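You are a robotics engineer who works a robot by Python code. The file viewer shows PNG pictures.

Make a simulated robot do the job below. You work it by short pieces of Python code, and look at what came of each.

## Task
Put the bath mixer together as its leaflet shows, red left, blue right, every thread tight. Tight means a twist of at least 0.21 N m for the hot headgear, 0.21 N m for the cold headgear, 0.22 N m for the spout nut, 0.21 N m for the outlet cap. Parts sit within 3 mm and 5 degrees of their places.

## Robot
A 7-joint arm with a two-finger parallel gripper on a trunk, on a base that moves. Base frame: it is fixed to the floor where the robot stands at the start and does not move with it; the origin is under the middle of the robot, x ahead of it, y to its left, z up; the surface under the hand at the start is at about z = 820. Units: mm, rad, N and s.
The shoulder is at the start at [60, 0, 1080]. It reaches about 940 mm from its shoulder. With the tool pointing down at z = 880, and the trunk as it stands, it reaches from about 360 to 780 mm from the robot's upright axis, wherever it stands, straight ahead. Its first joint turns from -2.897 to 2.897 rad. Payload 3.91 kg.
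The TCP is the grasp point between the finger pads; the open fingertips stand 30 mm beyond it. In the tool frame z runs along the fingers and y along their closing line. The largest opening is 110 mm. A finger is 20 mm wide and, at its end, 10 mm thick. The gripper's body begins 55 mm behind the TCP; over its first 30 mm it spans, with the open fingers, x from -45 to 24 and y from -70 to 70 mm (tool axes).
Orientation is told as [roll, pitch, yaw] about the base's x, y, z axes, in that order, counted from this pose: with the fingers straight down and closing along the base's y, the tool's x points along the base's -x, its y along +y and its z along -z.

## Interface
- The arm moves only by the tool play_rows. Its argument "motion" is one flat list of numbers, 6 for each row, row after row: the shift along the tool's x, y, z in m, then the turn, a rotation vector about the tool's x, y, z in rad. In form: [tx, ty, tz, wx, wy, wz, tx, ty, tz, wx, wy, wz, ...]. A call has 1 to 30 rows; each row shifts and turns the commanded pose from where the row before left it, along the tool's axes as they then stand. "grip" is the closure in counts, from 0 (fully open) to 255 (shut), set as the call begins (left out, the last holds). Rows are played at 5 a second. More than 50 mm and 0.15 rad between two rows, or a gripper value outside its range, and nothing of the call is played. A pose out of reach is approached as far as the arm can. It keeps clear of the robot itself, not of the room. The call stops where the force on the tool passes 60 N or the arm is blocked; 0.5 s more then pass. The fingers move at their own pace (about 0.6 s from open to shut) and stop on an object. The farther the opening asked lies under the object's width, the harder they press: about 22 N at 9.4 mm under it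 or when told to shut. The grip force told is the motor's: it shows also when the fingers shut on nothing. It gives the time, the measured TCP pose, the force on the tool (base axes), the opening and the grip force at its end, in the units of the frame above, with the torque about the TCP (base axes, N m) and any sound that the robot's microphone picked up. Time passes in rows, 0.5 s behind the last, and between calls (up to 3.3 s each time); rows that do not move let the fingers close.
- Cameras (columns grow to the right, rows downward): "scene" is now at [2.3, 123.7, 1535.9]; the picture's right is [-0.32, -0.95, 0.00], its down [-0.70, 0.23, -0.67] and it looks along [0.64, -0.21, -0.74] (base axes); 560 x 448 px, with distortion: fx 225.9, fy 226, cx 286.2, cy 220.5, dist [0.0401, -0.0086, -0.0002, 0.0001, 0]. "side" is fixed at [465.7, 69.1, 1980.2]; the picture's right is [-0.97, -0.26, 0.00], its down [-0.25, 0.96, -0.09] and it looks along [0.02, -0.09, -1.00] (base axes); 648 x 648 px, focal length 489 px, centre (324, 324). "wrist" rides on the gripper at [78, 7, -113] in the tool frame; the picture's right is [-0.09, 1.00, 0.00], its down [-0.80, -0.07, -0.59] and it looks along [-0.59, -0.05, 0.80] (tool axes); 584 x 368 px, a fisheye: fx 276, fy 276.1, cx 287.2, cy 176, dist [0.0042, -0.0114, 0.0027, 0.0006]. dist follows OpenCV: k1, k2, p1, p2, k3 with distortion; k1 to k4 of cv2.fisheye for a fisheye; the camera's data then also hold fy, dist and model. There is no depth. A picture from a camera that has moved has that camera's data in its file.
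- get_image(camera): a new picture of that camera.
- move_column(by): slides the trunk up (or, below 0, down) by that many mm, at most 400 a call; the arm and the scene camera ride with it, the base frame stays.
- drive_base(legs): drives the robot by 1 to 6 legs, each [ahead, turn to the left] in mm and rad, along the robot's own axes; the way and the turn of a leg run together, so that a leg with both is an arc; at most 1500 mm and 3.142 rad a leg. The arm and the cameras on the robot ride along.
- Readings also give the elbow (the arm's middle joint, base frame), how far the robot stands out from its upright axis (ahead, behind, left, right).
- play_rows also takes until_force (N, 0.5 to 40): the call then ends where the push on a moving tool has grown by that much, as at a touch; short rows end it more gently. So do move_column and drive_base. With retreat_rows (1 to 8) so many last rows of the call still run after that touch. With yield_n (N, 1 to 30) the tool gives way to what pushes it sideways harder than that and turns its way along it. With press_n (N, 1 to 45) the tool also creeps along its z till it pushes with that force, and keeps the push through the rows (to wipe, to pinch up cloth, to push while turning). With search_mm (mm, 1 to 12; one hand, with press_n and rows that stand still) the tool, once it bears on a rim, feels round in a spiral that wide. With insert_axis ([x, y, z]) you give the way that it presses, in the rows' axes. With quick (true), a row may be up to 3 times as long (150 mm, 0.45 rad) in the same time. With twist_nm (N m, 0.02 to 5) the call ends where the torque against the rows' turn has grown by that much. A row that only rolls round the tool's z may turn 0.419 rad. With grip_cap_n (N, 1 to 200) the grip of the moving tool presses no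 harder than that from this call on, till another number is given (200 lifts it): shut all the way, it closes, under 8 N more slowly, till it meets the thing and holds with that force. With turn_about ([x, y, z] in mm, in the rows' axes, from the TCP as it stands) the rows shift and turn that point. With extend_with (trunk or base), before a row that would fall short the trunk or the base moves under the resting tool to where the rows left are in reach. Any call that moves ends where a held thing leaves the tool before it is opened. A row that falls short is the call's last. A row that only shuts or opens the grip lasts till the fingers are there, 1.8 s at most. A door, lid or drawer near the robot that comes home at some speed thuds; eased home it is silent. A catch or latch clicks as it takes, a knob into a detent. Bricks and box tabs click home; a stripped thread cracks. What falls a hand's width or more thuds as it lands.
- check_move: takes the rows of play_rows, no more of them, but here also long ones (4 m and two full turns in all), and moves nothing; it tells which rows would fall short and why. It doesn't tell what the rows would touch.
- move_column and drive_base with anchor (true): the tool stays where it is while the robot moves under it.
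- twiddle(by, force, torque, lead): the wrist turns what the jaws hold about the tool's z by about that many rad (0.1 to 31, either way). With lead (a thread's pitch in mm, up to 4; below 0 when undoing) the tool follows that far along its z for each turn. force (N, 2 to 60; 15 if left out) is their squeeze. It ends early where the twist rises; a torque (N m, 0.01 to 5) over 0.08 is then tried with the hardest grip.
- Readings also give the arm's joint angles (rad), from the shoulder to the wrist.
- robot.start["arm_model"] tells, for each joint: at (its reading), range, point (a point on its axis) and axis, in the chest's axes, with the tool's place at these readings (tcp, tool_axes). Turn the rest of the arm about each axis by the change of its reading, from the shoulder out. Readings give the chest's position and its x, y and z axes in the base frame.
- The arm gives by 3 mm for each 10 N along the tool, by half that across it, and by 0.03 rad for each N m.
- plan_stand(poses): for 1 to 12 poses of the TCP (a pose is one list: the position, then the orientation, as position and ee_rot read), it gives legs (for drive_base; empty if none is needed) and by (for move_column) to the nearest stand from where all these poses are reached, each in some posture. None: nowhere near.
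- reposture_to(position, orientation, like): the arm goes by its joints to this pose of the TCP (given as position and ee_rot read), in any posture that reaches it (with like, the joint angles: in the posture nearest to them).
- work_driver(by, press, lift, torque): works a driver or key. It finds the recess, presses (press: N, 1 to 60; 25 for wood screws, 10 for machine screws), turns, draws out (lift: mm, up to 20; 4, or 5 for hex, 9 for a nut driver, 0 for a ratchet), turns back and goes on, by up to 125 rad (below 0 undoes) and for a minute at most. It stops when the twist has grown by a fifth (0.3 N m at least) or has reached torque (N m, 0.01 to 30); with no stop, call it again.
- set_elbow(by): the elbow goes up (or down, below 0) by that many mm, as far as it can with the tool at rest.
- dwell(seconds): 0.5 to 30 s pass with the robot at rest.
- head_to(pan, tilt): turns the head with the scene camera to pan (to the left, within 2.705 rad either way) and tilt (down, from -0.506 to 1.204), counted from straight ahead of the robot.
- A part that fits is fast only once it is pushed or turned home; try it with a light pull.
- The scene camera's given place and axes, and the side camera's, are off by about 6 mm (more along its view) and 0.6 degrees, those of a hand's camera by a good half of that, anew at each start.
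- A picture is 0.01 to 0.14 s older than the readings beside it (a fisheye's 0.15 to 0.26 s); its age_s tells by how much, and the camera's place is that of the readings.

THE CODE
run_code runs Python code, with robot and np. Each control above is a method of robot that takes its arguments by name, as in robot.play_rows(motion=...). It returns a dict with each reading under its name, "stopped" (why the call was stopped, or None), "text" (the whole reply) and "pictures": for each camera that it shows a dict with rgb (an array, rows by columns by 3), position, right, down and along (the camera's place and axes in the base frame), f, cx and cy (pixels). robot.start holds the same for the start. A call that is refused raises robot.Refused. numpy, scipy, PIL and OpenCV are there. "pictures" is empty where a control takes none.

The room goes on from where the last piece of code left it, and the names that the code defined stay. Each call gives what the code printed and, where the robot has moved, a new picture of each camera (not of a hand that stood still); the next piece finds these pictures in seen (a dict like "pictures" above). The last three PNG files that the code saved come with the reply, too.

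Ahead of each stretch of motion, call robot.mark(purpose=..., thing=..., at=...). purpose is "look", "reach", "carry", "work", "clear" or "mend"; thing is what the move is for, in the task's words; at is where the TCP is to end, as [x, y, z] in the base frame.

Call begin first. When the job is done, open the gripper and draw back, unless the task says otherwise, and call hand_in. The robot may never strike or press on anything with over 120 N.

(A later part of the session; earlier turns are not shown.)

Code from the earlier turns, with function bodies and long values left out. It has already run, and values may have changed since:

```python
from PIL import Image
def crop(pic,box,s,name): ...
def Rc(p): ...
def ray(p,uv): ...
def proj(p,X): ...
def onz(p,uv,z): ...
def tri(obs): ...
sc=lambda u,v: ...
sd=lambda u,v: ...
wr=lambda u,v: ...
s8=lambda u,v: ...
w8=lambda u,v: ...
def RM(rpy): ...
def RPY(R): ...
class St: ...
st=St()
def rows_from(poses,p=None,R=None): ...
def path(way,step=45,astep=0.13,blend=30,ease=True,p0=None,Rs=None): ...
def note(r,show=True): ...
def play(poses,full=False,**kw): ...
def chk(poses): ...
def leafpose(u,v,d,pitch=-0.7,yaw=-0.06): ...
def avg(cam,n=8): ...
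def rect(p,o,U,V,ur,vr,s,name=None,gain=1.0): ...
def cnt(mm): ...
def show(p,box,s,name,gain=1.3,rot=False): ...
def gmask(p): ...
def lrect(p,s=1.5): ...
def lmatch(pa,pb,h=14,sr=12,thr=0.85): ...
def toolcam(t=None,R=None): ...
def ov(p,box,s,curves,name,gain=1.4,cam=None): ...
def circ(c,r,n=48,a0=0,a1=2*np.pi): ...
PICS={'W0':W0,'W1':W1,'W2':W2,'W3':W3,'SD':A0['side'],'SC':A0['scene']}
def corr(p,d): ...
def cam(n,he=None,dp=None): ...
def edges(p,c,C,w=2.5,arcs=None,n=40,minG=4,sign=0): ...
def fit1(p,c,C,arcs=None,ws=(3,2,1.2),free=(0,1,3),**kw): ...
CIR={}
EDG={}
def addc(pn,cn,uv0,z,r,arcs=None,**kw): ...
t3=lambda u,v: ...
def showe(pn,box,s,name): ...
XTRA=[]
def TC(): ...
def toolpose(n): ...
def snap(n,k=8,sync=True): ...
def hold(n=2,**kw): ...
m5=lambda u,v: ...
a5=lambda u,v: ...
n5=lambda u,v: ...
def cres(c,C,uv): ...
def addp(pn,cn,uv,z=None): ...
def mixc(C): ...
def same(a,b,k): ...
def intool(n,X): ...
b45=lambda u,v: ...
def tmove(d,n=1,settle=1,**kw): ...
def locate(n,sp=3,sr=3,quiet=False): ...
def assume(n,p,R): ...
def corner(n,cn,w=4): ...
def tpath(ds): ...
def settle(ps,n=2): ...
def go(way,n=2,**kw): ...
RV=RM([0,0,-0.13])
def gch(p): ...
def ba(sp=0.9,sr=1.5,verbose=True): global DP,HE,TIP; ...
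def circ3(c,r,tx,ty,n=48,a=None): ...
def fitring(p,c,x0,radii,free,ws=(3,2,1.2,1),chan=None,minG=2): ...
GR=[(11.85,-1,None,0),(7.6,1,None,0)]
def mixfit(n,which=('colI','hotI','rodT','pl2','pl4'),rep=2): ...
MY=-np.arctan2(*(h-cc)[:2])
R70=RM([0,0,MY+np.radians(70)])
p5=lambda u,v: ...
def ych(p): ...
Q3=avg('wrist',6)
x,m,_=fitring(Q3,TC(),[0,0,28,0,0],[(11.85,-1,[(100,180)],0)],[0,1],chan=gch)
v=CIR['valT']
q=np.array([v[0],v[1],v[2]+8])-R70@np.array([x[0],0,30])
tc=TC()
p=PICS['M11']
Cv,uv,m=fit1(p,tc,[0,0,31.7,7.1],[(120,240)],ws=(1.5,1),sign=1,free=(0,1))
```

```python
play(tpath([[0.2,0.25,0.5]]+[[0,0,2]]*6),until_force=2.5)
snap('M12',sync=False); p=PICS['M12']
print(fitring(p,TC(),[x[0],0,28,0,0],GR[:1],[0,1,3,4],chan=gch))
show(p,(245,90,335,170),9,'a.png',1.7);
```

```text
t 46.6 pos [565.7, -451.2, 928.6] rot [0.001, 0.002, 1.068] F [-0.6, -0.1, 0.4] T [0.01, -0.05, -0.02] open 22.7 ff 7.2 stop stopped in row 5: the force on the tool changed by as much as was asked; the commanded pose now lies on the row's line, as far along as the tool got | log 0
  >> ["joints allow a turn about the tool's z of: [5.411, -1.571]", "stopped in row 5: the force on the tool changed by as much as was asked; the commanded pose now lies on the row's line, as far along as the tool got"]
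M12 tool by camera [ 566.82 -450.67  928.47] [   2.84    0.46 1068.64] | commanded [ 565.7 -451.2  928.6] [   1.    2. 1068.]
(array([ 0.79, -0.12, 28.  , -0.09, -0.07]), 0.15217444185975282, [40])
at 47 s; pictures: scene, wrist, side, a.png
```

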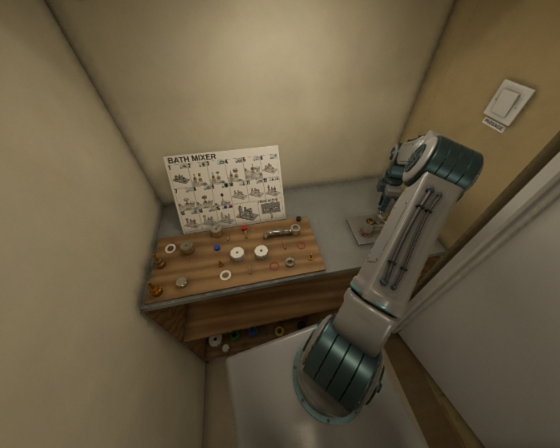

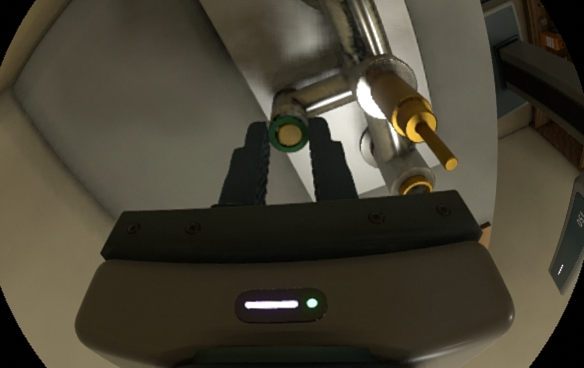

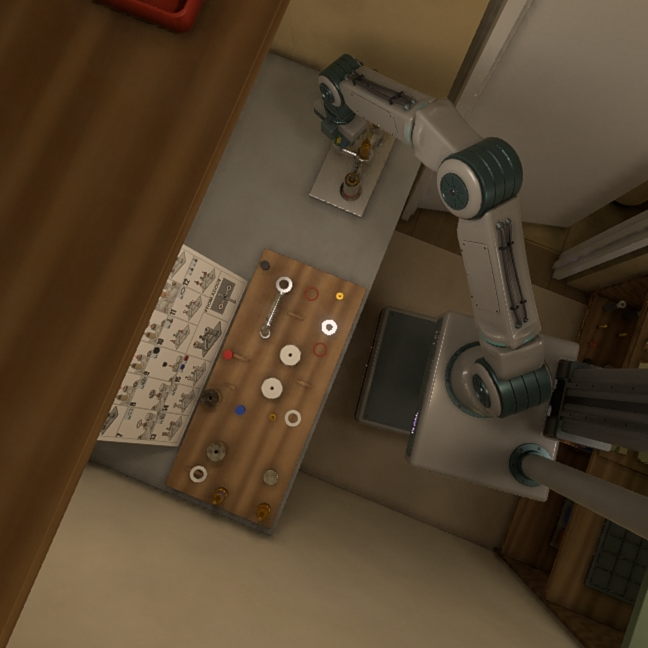

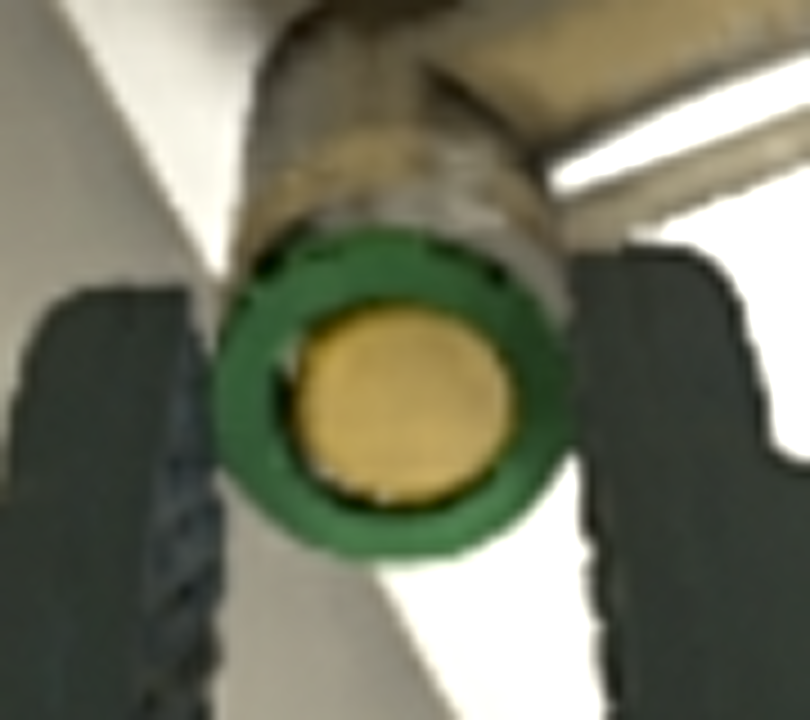

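```python
play(tpath([[0,0.55,-0.3],[0,0,0.3]]+[[0,0,2]]*5),until_force=3)
snap('M13',sync=False); p=PICS['M13']
print(fitring(p,TC(),[x[0],0,28,0,0],GR[:1],[0,1,3,4],chan=gch))
show(p,(245,90,335,170),9,'a.png',1.7);
```

```text
t 48.6 pos [565.3, -451.3, 922.2] rot [0.0, 0.002, 1.068] F [-0.3, 0.5, 1.1] T [-0.02, 0.01, 0.01] open 22.7 ff 6.0 stop stopped in row 7: the force on the tool changed by as much as was asked; the commanded pose now lies on the row's line, as far along as the tool got | log 0
  >> ["joints allow a turn about the tool's z of: [5.411, -1.571]", "stopped in row 7: the force on the tool changed by as much as was asked; the commanded pose now lies on the row's line, as far along as the tool got"]
M13 tool by camera [ 565.16 -449.96  922.1 ] [   3.27   -1.14 1067.08] | commanded [ 565.3 -451.3  922.2] [   0.    2. 1068.]
(array([ 0.59, -0.03, 28.  , -0.09, -0.2 ]), 0.22210305738202044, [39])
at 49 s; pictures: scene, wrist, side, a.png
```

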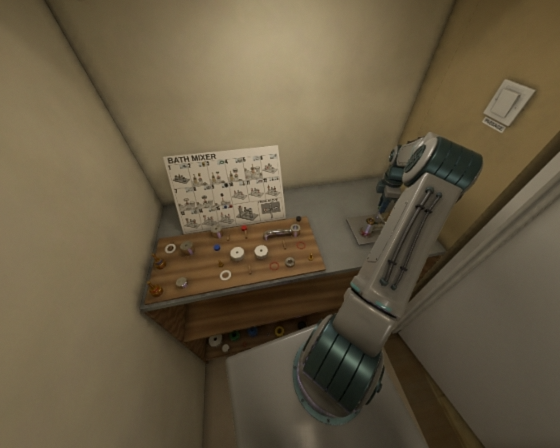

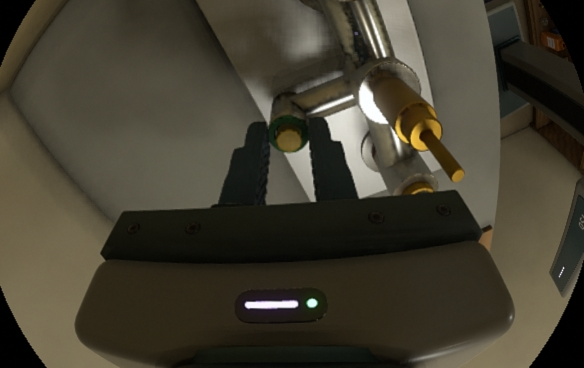

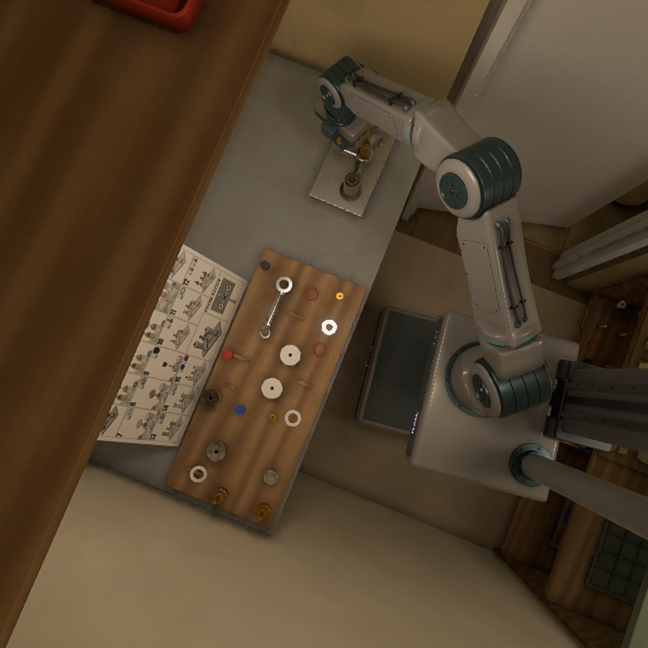

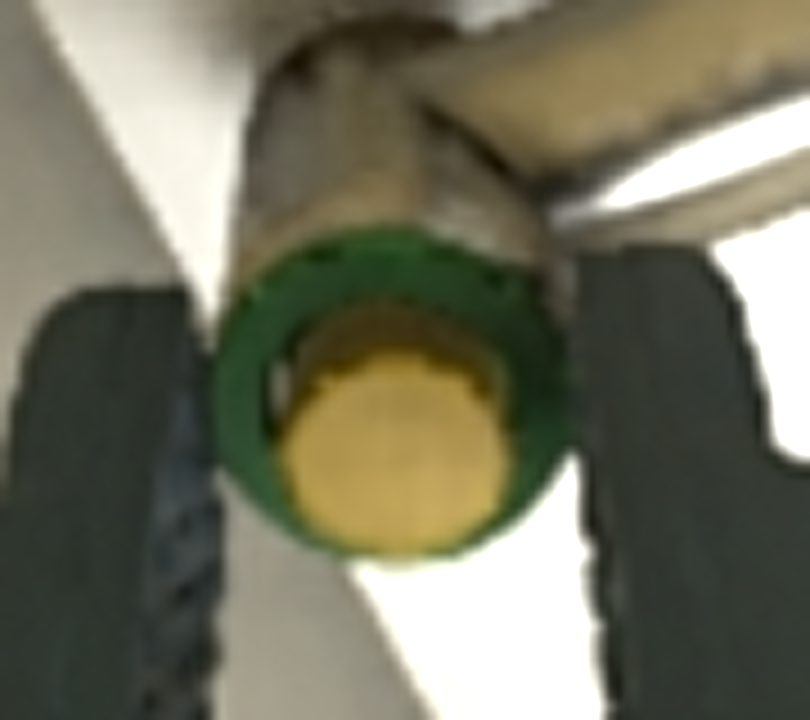

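```python
robot.mark(purpose='clear',thing='green washer',at=[565,-452,950])
play(tpath([[0,0,0],[0,0,-6],[0,0,-16]]),grip=cnt(44),grip_cap_n=200)
Q1=avg('wrist',4)
c=CIR['cap']
robot.mark(purpose='reach',thing='outlet cap',at=[float(c[0]),float(c[1]),867.5])
go([((568,-420,975),None),((530,270,945),RV),((c[0],c[1],897),RV)],blend=40,n=3)
snap('P5',sync=False)
addc('P5','cap',None,0,0,[(-100,100)],ws=(4,2,1)); addc('P5','wr1',None,0,0,ws=(3,2,1)); addc('P5','h1',None,0,0,[(-100,30)],ws=(3,2,1))
showe('P5',(0,0,584,215),3,'a.png'); show(Q1,(245,90,335,170),6,'b.png',1.7);
```

```text
t 49.9 pos [564.9, -450.7, 943.6] rot [0.0, 0.002, 1.068] F [0.3, -0.4, 0.2] T [0.0, 0.01, 0.02] open 43.6 ff 0.1 stop None | log 0
  >> ["joints allow a turn about the tool's z of: [5.411, -1.571]"]
t 54.4 pos [524.8, 330.6, 895.9] rot [0.001, 0.0, -0.132] F [-1.0, -0.6, 0.0] T [-0.01, -0.03, -0.03] open 43.6 ff 0.1 stop None | log 0
  >> ['mean force: [0.21, 0.25, -0.57]', "joints allow a turn about the tool's z of: [2.967, -4.712]"]
P5 tool by camera [526.21 331.25 896.69] [   2.6    -1.06 -132.7 ] | commanded [522.94 330.4  897.  ] [   0.    0. -130.]
P5 cap [523.09 332.43 848.97  16.16] 20 0.24
P5 wr1 [509.37 193.46 832.13  18.61] 40 0.11
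P5 h1 [550.93  53.14 855.18  23.56] 15 0.11
at 54 s; pictures: scene, wrist, side, a.png, b.png
```

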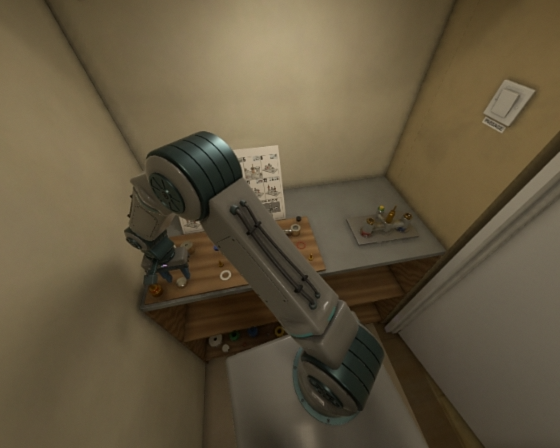

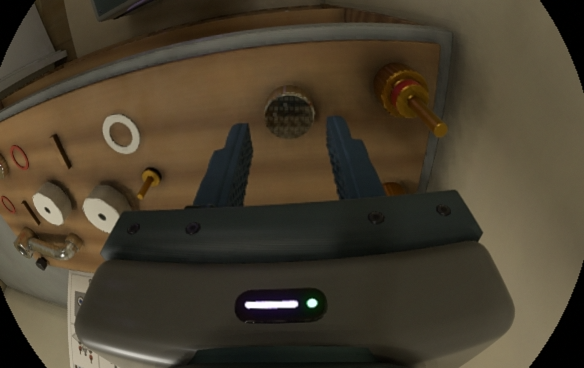

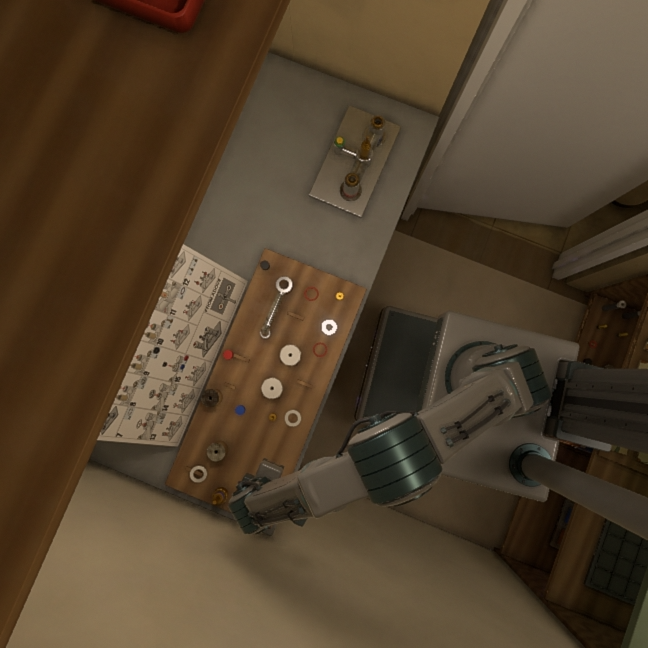

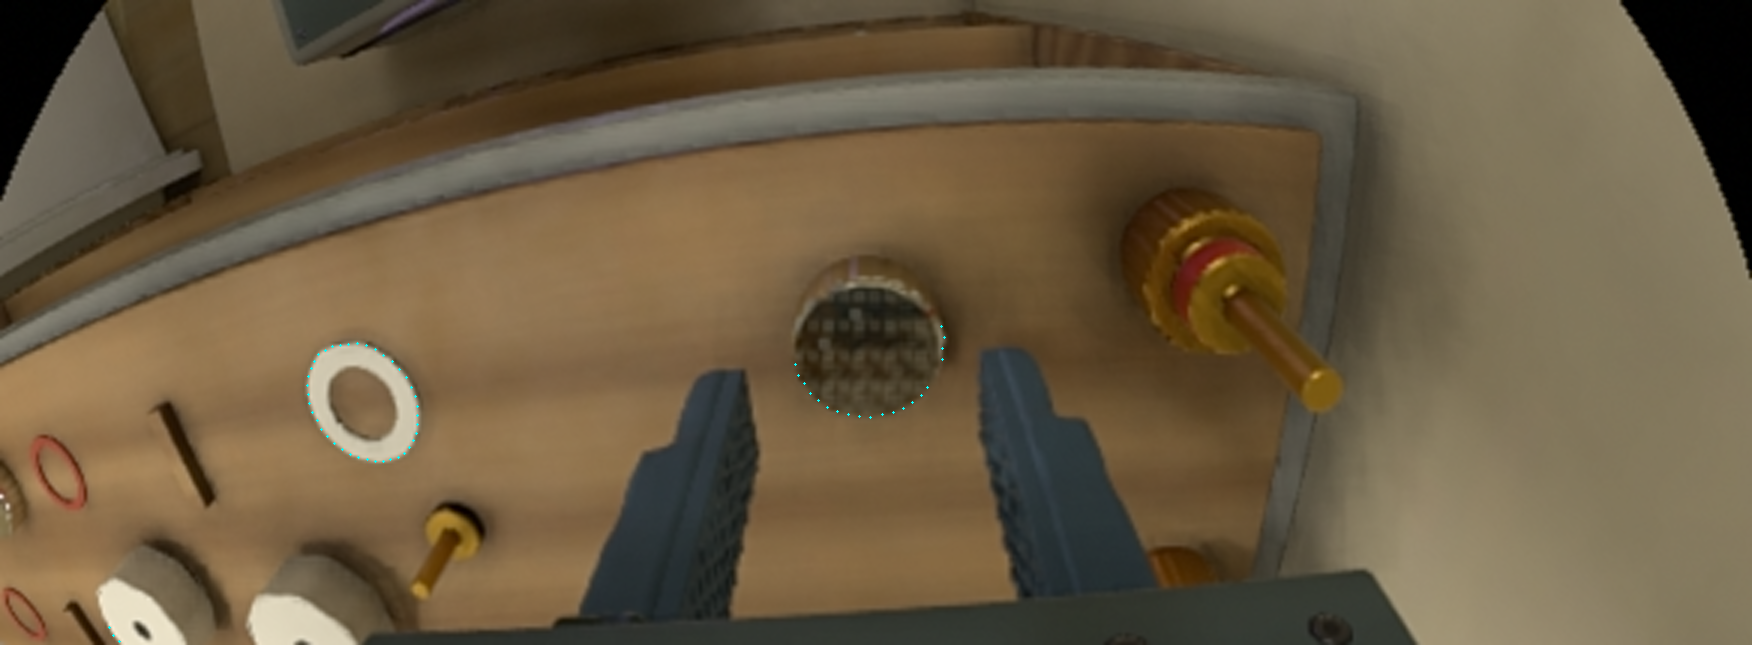

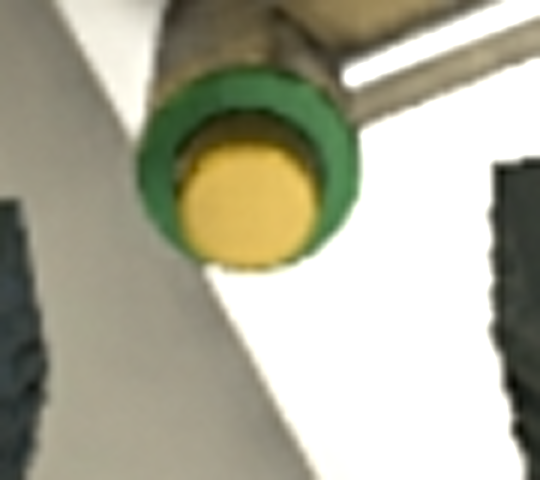

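```python
BZ=829.8
addc('P5','capB',t3(869,325),BZ,16.1,[(130,230)],ws=(3,2,1),free=(0,1))
XTRA.append((lambda C:np.r_[C['capB'][[0,1,3]]-C['cap'][[0,1,3]],C['capB'][2]-BZ]/[0.1,0.1,0.1,0.4],['cap','capB']))
XTRA.append((lambda C:np.r_[C['wr1'][2]-BZ-2.2]/0.6,['wr1']))
addc('P5','hhT',t3(1322,390),900,3.7,ws=(2,1)); addp('W0','hhP',w8(795+(430-30)*8,465+(70-95)*8),900); addp('P5','hhP',t3(1322,390)); addp('SD','hhP',(150+768.5/7-.5,420+691.5/7-.5))
addc('P5','hhM',t3(1235,303),866,11.5,[(-30,160)],ws=(2,1)); addc('P5','hhS',t3(1215,280),850,17,[(100,230),(-70,-20)],ws=(2,1)); addc('P5','hhB',t3(1185,255),BZ,17,[(170,260)],ws=(2,1),free=(0,1))
XTRA+= [same('hhT','hhP',[0,1,2]),same('hhT','hhM',[0,1]),same('hhT','hhS',[0,1]),same('hhT','hhB',[0,1]),same('hhS','hhB',[3]),(lambda C:np.r_[C['hhB'][2]-BZ]/0.4,['hhB'])]
addp('P5','j2P',t3(421,590),856); addp('W0','j2P',wr(1226,254)); addp('SD','j2P',sd(731,749))
ba(verbose=['P5','cap','capB','hhT','hhM','hhS','hhB','j2P','wr1','h1'])
print(intool('P5',CIR['cap']),toolpose('P5')[0])
c=cam('P5'); print('counter edge',onz(c,[t3(1357,97),t3(1340,320),t3(1285,570)],820))
s=cam('SD'); print('floor line',onz(s,[(300,470),(400,509),(498,548)],0), 'side counter edge',onz(s,[(150+860/7,420+805/7),(150,420+462/7)],820))
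showe('P5',(240,50,470,160),7,'a.png');
```

```text
P5 capB [523.81 332.08 829.8   16.1 ] 12 0.13
P5 hhT [521.05 409.42 900.     3.98] 40 0.11
P5 hhM [519.06 407.18 866.    11.14] 13 0.19
P5 hhS [520.7  409.27 850.    16.25] 17 0.3
P5 hhB [521.43 409.59 829.8   17.  ] 11 0.06
HE [-0.21  4.55  0.58 -1.2  -1.5  -1.54] sd [0.22 0.29 0.45 1.21 1.02 1.03] tip [ 9.51 29.75  0.78] cam in tool [  75.73    6.57 -114.12]
P5 [-0.57 -0.23  0.08  0.45  0.5  -0.63]
h1 [550.77  53.21 855.28  23.62] [0.53 0.5  0.56 0.14]
wr1 [509.14 192.89 831.9   18.71] [0.59 0.59 0.44 0.09]
cap [523.47 331.84 847.37  16.25] [0.7  0.7  0.56 0.11]
capB [523.49 331.8  829.99  16.25] [0.7  0.71 0.39 0.14]
hhT [520.34 408.73 900.3    3.97] [0.78 0.85 0.41 0.06]
hhM [520.38 408.68 862.21  11.23] [0.78 0.85 0.55 0.14]
hhS [520.32 408.74 849.99  16.3 ] [0.78 0.85 0.52 0.12]
hhB [520.33 408.73 829.75  16.31] [0.78 0.85 0.39 0.14]
j2P [555.43 201.07 858.14   0.  ] [0.76 0.75 0.77 0.13]
bad [(('M1', 'midS'), 4.6), (('M2', 'midS'), 4.0), (('M3', 'rodT'), 4.0), (('M4', 'rodT'), 4.8)]
[ 2.59  0.58 49.09] [525.92 330.8  896.46]
counter edge [[487.34 463.39 820.  ]
 [548.94 458.45 820.  ]
 [636.28 447.38 820.  ]]
floor line [[ 459.45  471.37    0.  ]
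 [  40.75  517.45    0.  ]
 [-364.23  564.81    0.  ]] side counter edge [[484.88 461.96 820.  ]
 [788.81 427.7  820.  ]]
at 54 s; pictures: a.png
```

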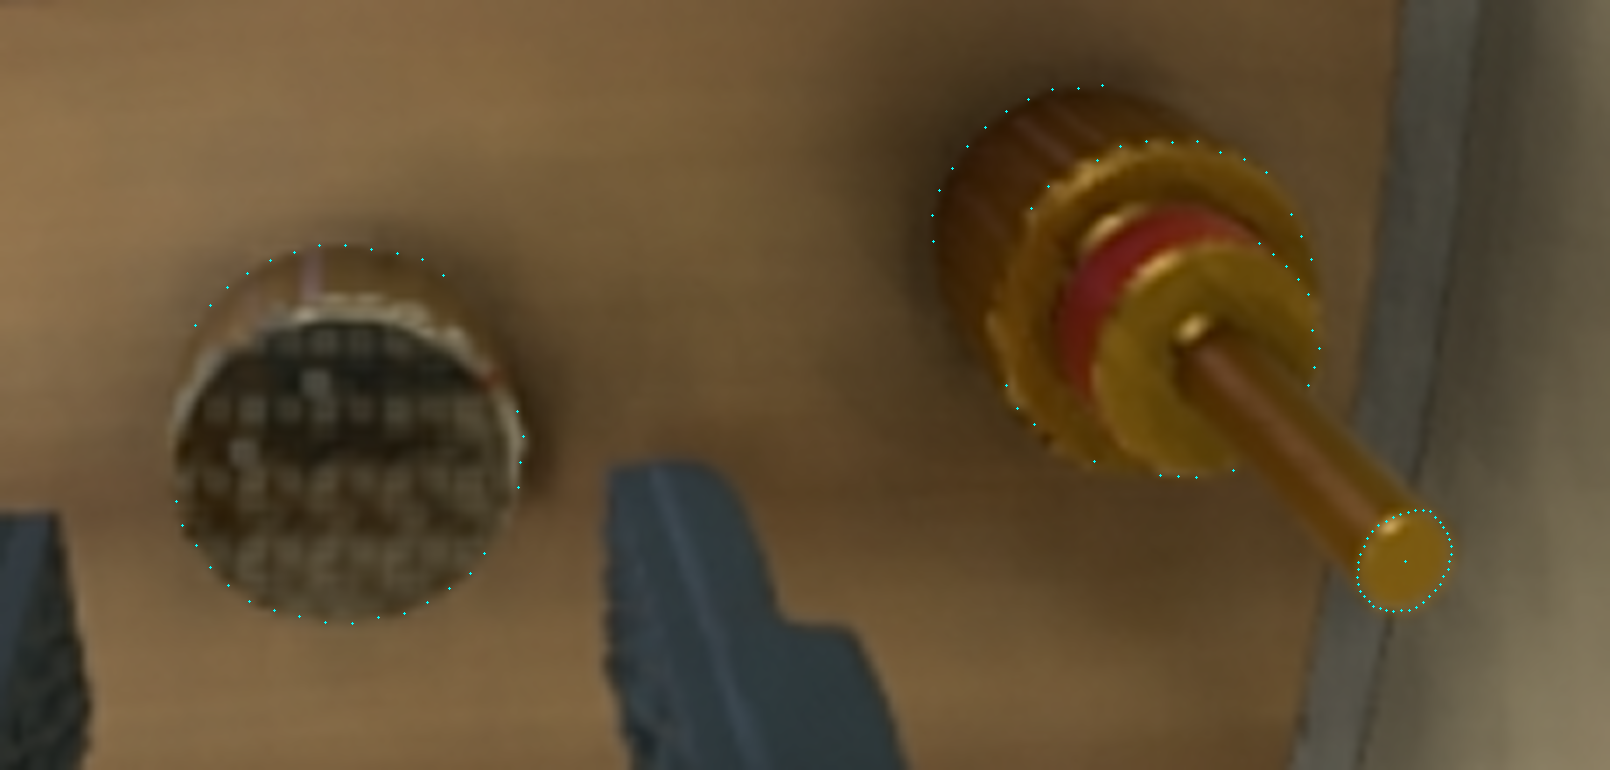

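```python
st.p,st.R=toolpose('P5'); c=CIR['cap']
go([((c[0],c[1],880),RV),((c[0],c[1],867),RV)],step=15,blend=4,n=1)
hold(2,grip=255)
snap('G3',sync=False); tc=TC(); zb=st.mp[2]-BZ
def heldfit(p,zt,zb,r,x0=0,ws=(3,2,1),ta=[(100,260)],ba_=[(-55,55)]):
    a=fit1(p,TC(),[x0,0,zt,r],ta,ws=ws,free=(0,1),n=60); b=fit1(p,TC(),[x0,0,zb,r],ba_,ws=ws,free=(0,1),n=60)
    print('top',a[0],len(a[1]),round(a[2],2),'bottom',b[0],len(b[1]),round(b[2],2)); return a[0],b[0]
a,b=heldfit(PICS['G3'],zb-17.5,zb,16.2,ta=[(130,230)])
ov(PICS['G3'],(235,85,345,180),8,[circ(a[:3],16.2),circ(b[:3],16.2)],'a.png',1.7,tc);
```

```text
t 55.5 pos [524.3, 331.9, 867.0] rot [0.001, 0.0, -0.132] F [-0.4, -1.0, -0.3] T [-0.02, 0.02, -0.01] open 43.6 ff 0.1 stop None | log 0
  >> ["joints allow a turn about the tool's z of: [2.967, -4.712]"]
t 56.2 pos [524.2, 332.0, 867.9] rot [-0.005, 0.0, -0.133] F [-0.3, 1.0, 0.0] T [-0.02, -0.01, 0.01] open 31.2 ff 22.0 stop None | log 0
  >> ['mean force: [-0.47, -0.13, 0.36]', "joints allow a turn about the tool's z of: [2.967, -4.712]"]
G3 tool by camera [522.95 332.79 866.11] [  -6.22    2.08 -131.87] | commanded [523.47 331.84 867.  ] [   0.    0. -130.]
top [-0.81 -0.22 20.6  16.2 ] 11 0.33 bottom [-0.73 -0.02 38.1  16.2 ] 12 0.16
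at 56 s; pictures: scene, wrist, side, a.png
```

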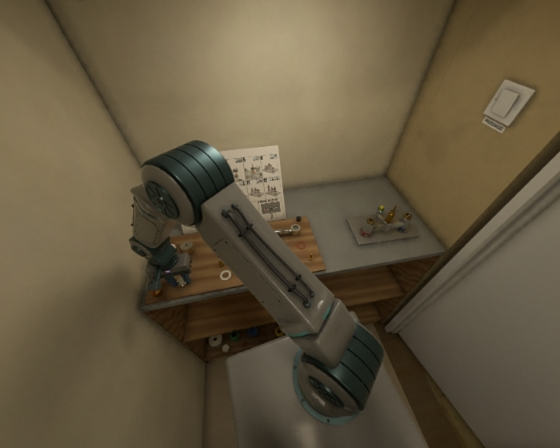

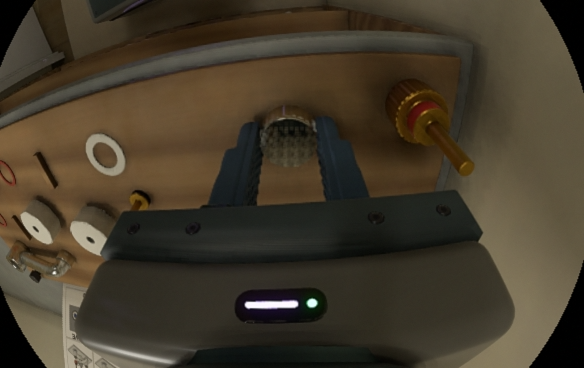

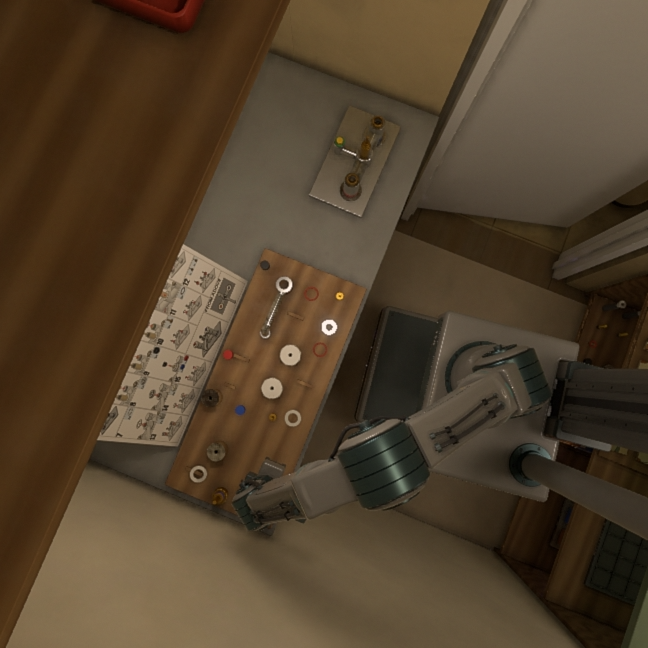

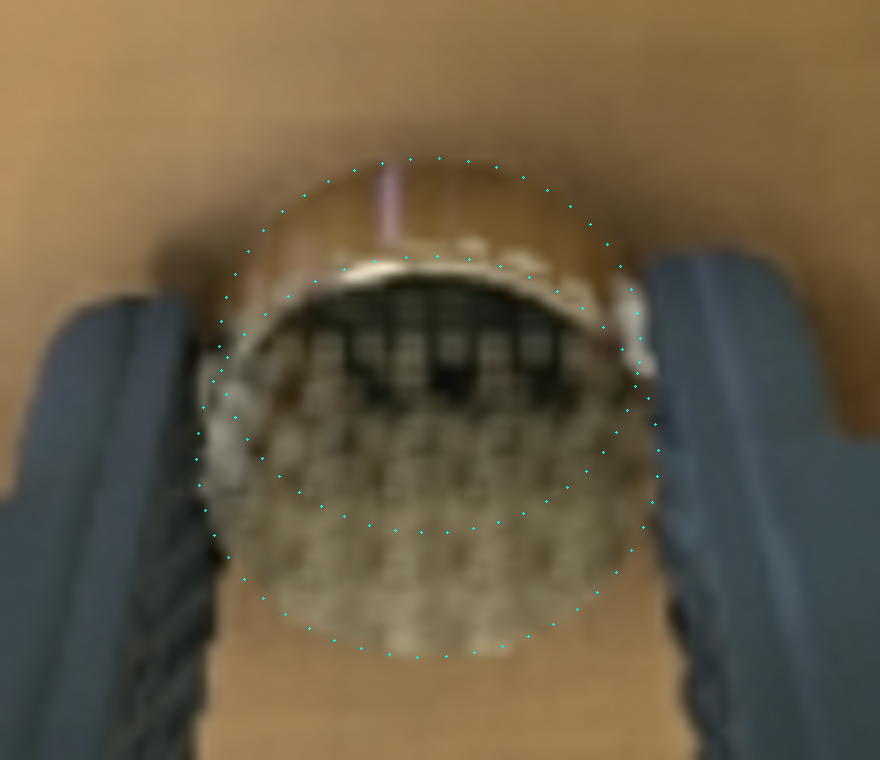

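```python
RW=RM([0,0,MY]); HELD=np.array([-0.5,0,37.5]); o=CIR['outI']
q=np.array([o[0],o[1],907])-RW@HELD
robot.mark(purpose='carry',thing='outlet cap',at=[float(q[0]),float(q[1]),926.])
go([(st.p+[0,-5,75],None),((575,-400,975),RW),(q+[0,0,15],RW),(q,RW)],blend=30,n=3)
snap('M14',sync=False); mixfit('M14')
a,b=heldfit(PICS['M14'],20,37.5,16.2,ta=[(130,230)])
print('outlet',intool('M14',CIR['outI']))
Image.fromarray(np.hstack([showe('M14',(100,0,460,170),3,None),ov(PICS['M14'],(245,85,335,170),6,[circ(CIR['outT'][:3],CIR['outT'][3])],None,1.7,cam('M14'))])).save('a.png')
```

```text
t 61.1 pos [561.2, -452.6, 946.3] rot [-0.006, -0.005, -0.155] F [-0.6, -0.1, -0.6] T [0.0, -0.01, 0.01] open 31.2 ff 22.1 stop None | log 0
  >> ['mean force: [-0.03, -0.11, -0.88]', "joints allow a turn about the tool's z of: [4.189, -2.793]"]
M14 tool by camera [ 562.63 -453.09  946.89] [  -4.63   -4.11 -154.38] | commanded [ 564.37 -452.12  944.5 ] [   0.      0.   -155.66]
colI [ 0. -0.  0.  0.] 39 0.13
hotI [-0.02  0.02  0.    0.  ] 22 0.11
rodT [0.06 0.01 0.   0.  ] 25 0.26
M14 dp [-0.74 -2.26 -0.84 -1.81 -0.48  0.3 ] cost 13.6 tool [ 560.38 -453.36  946.35] [  -5.     -5.9  -154.89] cmd [ 564.37 -452.12  944.5 ] [   0.      0.   -155.66]
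top [-0.28 -0.2  20.   16.2 ] 16 0.13 bottom [-0.48 -0.02 37.5  16.2 ] 10 0.19
outlet [-3.92  2.12 54.58]
at 61 s; pictures: scene, wrist, side, a.png
```

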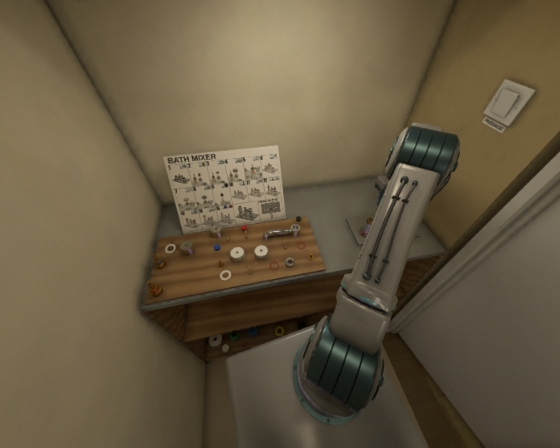

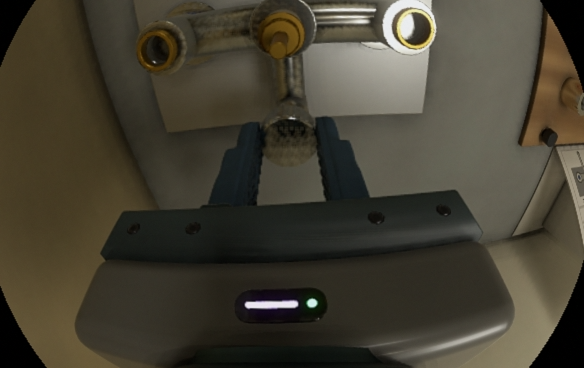

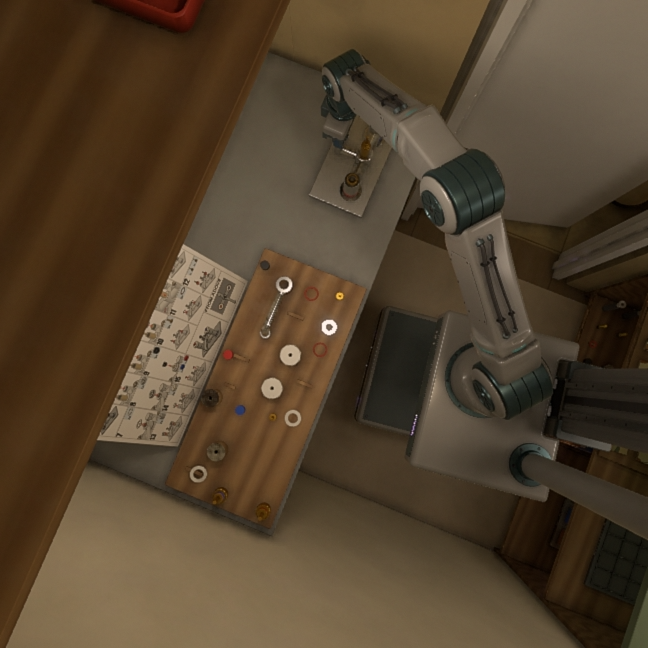

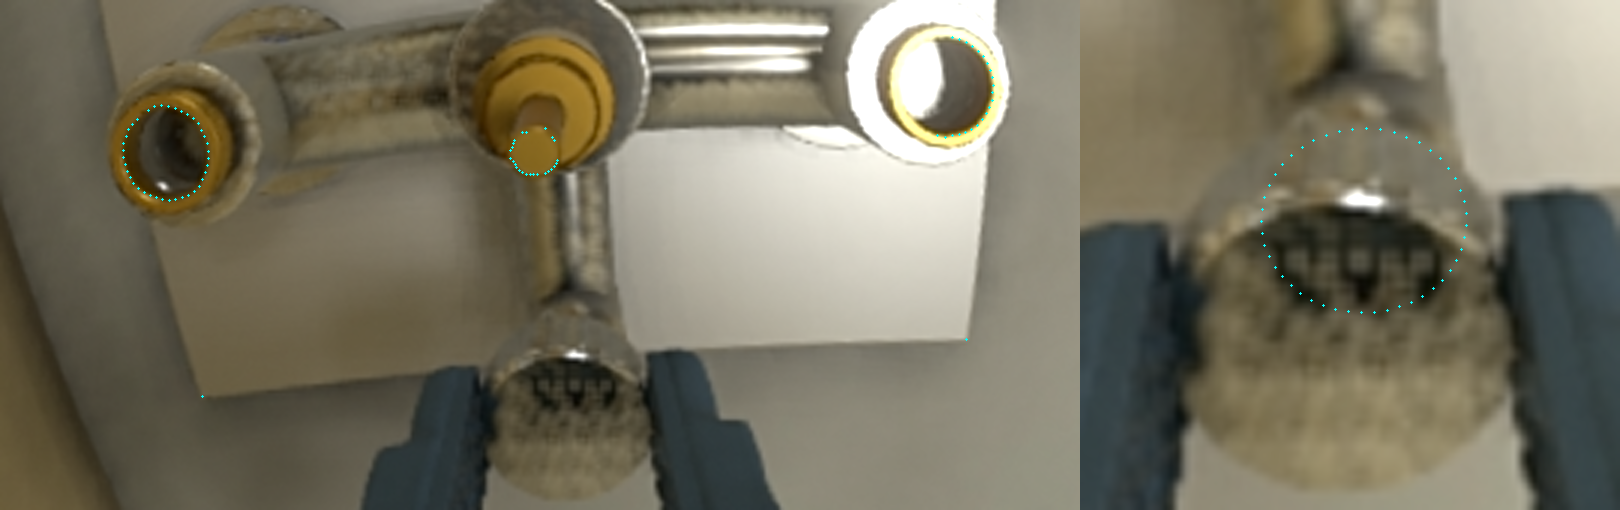

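```python
def place(n,target,held,R,dz,first=0.5,step=8,**kw):
    st.p,st.R=toolpose(n); q=np.array(target[:3],float)+[0,0,dz]-R@held
    m=q.copy(); m[2]=st.p[2]+(q[2]-st.p[2])*first
    return go([(m,R),(q,R)],step=step,blend=1,ease=False,**kw)
HELD=np.array([-0.4,0,37.5])
place('M14',CIR['outI'],HELD,RW,4.5,n=3)
snap('M15',sync=False); mixfit('M15'); print('outlet',intool('M15',CIR['outI']))
```

```text
Traceback (most recent call last):
  File "code47", line 7, in <module>
    place('M14',CIR['outI'],HELD,RW,4.5,n=3)
    ~~~~~^^^^^^^^^^^^^^^^^^^^^^^^^^^^^^^^^^^
TypeError: place() got multiple values for argument 'n'
at 61 s; pictures: none, as the robot has not moved
```

```python
def place(pic,target,held,R,dz,first=0.5,step=8,**kw):
    st.p,st.R=toolpose(pic); q=np.array(target[:3],float)+[0,0,dz]-R@held
    m=q.copy(); m[2]=st.p[2]+(q[2]-st.p[2])*first
    kw.setdefault('n',3)
    return go([(m,R),(q,R)],step=step,blend=1,ease=False,**kw)
place('M14',CIR['outI'],HELD,RW,4.5)
snap('M15',sync=False); mixfit('M15'); print('outlet',intool('M15',CIR['outI']))
```

```text
t 62.2 pos [566.3, -451.8, 933.0] rot [-0.004, 0.005, -0.157] F [-0.8, -0.6, -0.1] T [-0.02, -0.02, 0.03] open 31.2 ff 22.2 stop None | log 0
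  >> ['mean force: [0.23, -0.25, -1.16]', "joints allow a turn about the tool's z of: [4.189, -2.793]"]
M15 tool by camera [ 565.96 -451.58  933.03] [  -0.81    5.07 -155.32] | commanded [ 564.47 -452.13  933.79] [   0.      0.   -155.66]
colI [-0.02  0.01  0.    0.  ] 40 0.24
hotI [ 0.01 -0.01  0.    0.  ] 22 0.12
rodT [-0.07 -0.25  0.    0.  ] 28 0.45
M15 dp [-0.03  0.11 -1.11  0.15 -2.4  -1.63] cost 19.5 tool [ 565.31 -451.8   933.98] [  -3.68    5.48 -155.45] cmd [ 564.47 -452.13  933.79] [   0.      0.   -155.66]
outlet [ 0.15 -0.3  42.19]
at 62 s; pictures: scene, wrist, side
```

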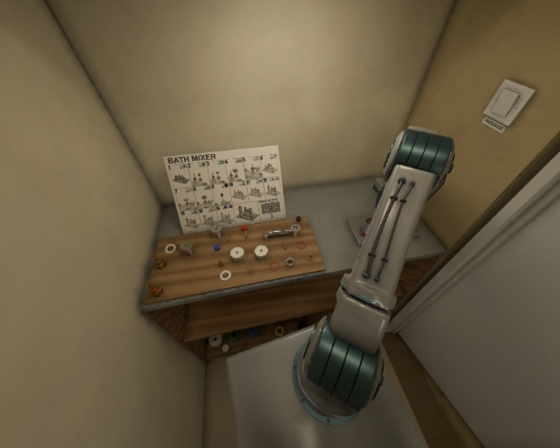

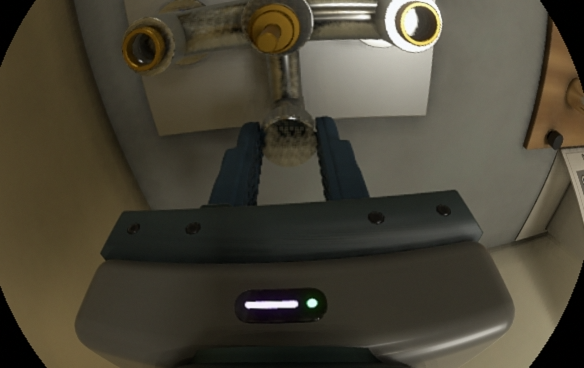

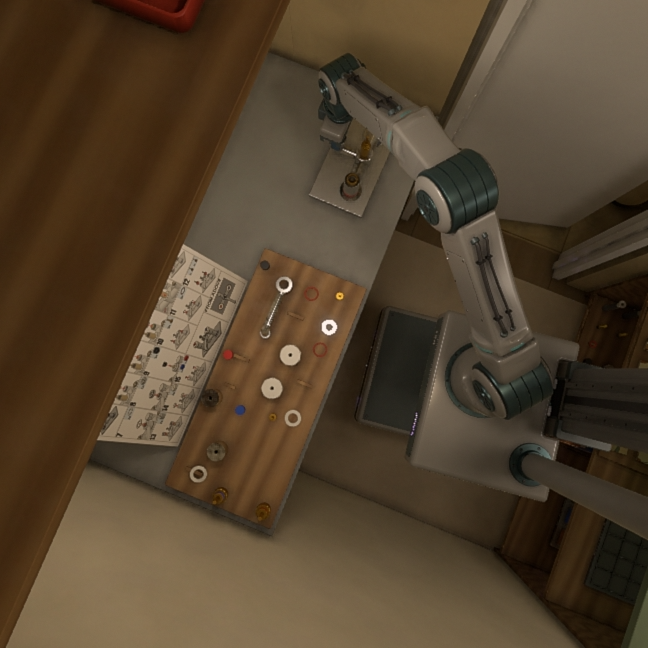

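```python
st.p,st.R=toolpose('M15')
play(tpath([[0.4,-0.25,1.0]]+[[0,0,2]]*7),until_force=4)
snap('M16',sync=False); mixfit('M16',('colI','hotI','pl2','pl4')); print('outlet',intool('M16',CIR['outI']))
a,b=heldfit(PICS['M16'],20,37.5,16.2,ta=[(130,230)])
show(PICS['M16'],(235,85,345,180),6,'a.png',1.7);
show(PICS['P4'],(445,60,540,165),10,'b.png',2.2);
```

```text
t 63.7 pos [564.5, -453.0, 929.7] rot [-0.002, 0.003, -0.157] F [-0.7, 0.6, 0.7] T [0.0, -0.02, 0.01] open 31.2 ff 22.1 stop stopped in row 5: the force on the tool changed by as much as was asked; the commanded pose now lies on the row's line, as far along as the tool got | log 0
  >> ["joints allow a turn about the tool's z of: [4.189, -2.793]", "stopped in row 5: the force on the tool changed by as much as was asked; the commanded pose now lies on the row's line, as far along as the tool got"]
M16 tool by camera [ 564.59 -452.83  929.41] [  -1.56    5.46 -156.29] | commanded [ 564.5 -453.   929.7] [  -2.    3. -157.]
colI [ 0.03 -0.01  0.    0.  ] 37 0.24
hotI [ 0.01 -0.01  0.    0.  ] 22 0.13
M16 dp [ 0.36  0.55 -0.49 -1.28  0.92 -0.75] cost 9.6 tool [ 565.   -452.44  930.22] [  -1.38    4.17 -155.14] cmd [ 564.5 -453.   929.7] [  -2.    3. -157.]
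outlet [ 0.01  0.27 38.43]
top [-0.23 -0.4  20.   16.2 ] 15 0.12 bottom [-0.03 -0.71 37.5  16.2 ] 5 0.41
at 64 s; pictures: scene, wrist, side, a.png, b.png
```

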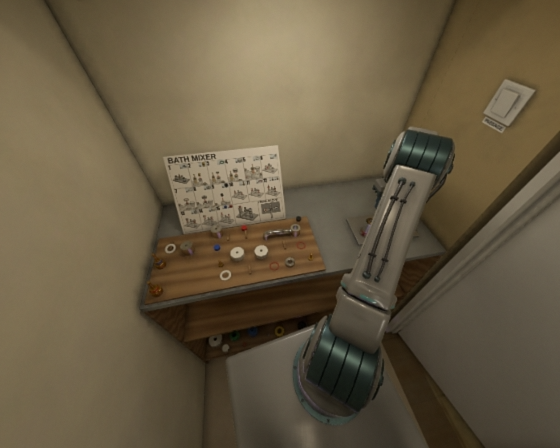

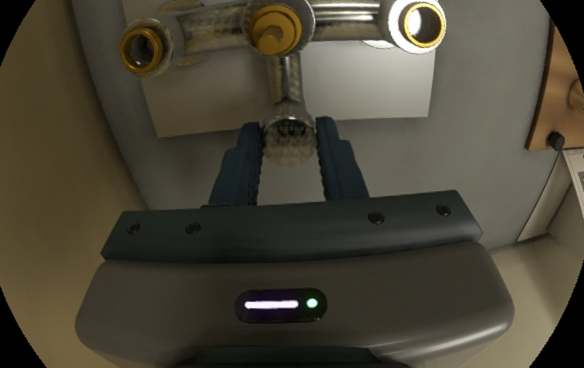

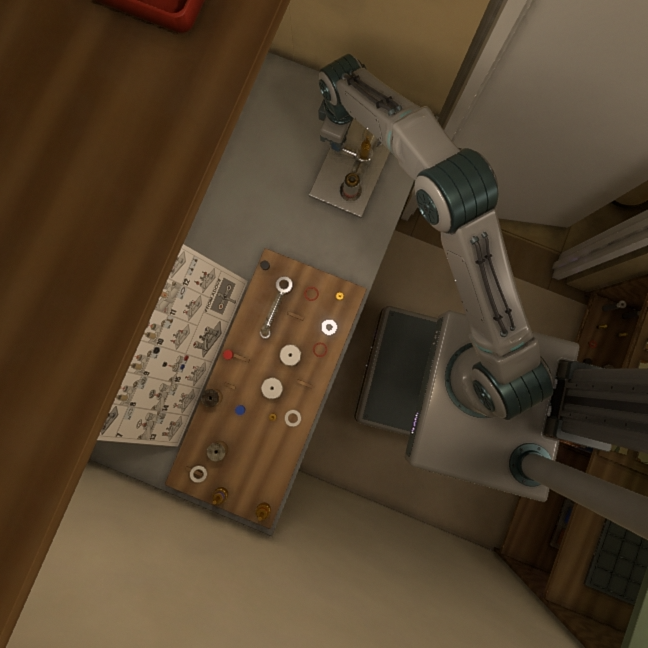

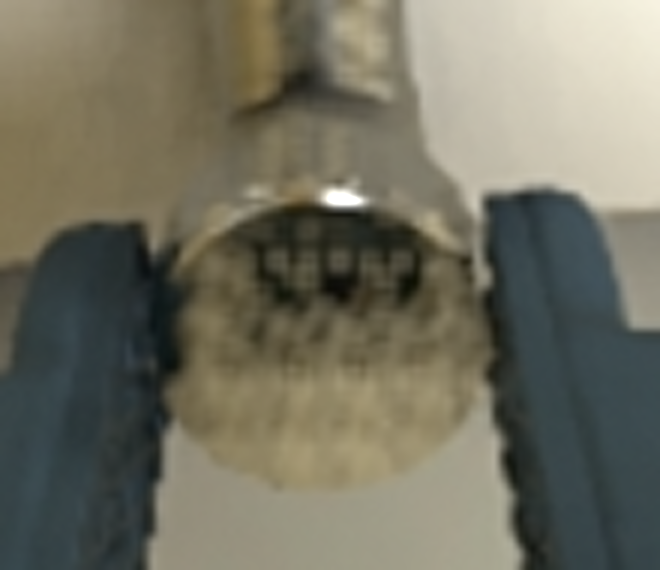

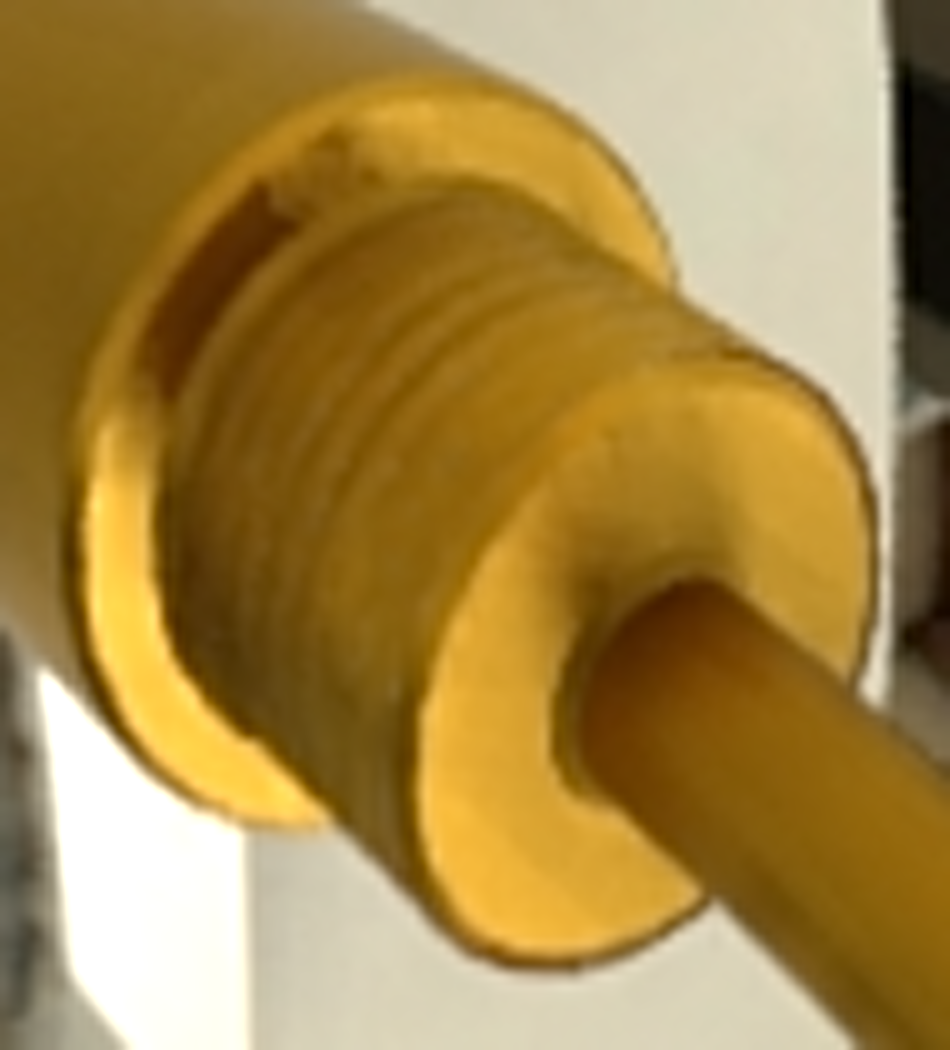

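```python
robot.mark(purpose='work',thing='outlet cap',at=[565,-452,923])
play([(st.p.copy(),st.R.copy())]*3,press_n=8,search_mm=2,full=True)
snap('M17',sync=False); mixfit('M17',('colI','hotI','pl2','pl4')); print('outlet',intool('M17',CIR['outI']))
a,b=heldfit(PICS['M17'],20,37.5,16.2,ta=[(130,230)])
```

```text
time: 80.6
position: [565.4, -451.6, 929.4]
ee_rot: [-0.003, 0.003, -0.175]
ft_force: [-0.2, -1.5, 7.1]
mean force: [0.5, -0.45, 7.1]
torque: [0.02, -0.04, 0.03]
opening: 31.2
finger_force: 22.1
joint angles: [0.813, 0.874, 0.023, 1.278, -0.023, 0.991, -0.614]
elbow: [344.7, -231.3, 1292.3]
joints allow a turn about the tool's z of: [4.189, -2.793]
the tool went since the first touch: [0.0, 0.0, -0.6]
trunk travel left (down, up): [-525.0, 85.0]
robot x, y, heading: [67.3, 1.2, -0.006]
stands out: [556.0, 250.0, 258.0, 510.0]
chest position: [70.0, -0.1, 1081.0]
chest axes: [[1.0, -0.002, 0.0003], [0.002, 1.0, -0.0002], [-0.0003, 0.0002, 1.0]]
head pan, tilt: [-0.323, 0.833]
M17 tool by camera [ 565.47 -452.47  929.88] [   0.98    3.01 -172.85] | commanded [ 565.4 -451.6  929.4] [  -3.    3. -175.]
colI [-0.06  0.02  0.    0.  ] 39 0.23
hotI [ 0.05 -0.    0.    0.  ] 22 0.12
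M17 dp [ -1.17  -0.75   0.16  -1.05  10.67 -23.94] cost 40.2 tool [ 565.11 -452.24  929.38] [  -4.7     2.56 -147.26] cmd [ 565.4 -451.6  929.4] [  -3.    3. -175.]
outlet [ 0.15  0.19 37.59]
top [-0.53 -0.47 20.   16.2 ] 15 0.24 bottom [ 0.74 -1.08 37.5  16.2 ] 7 0.27
at 81 s; pictures: scene, wrist, side
```

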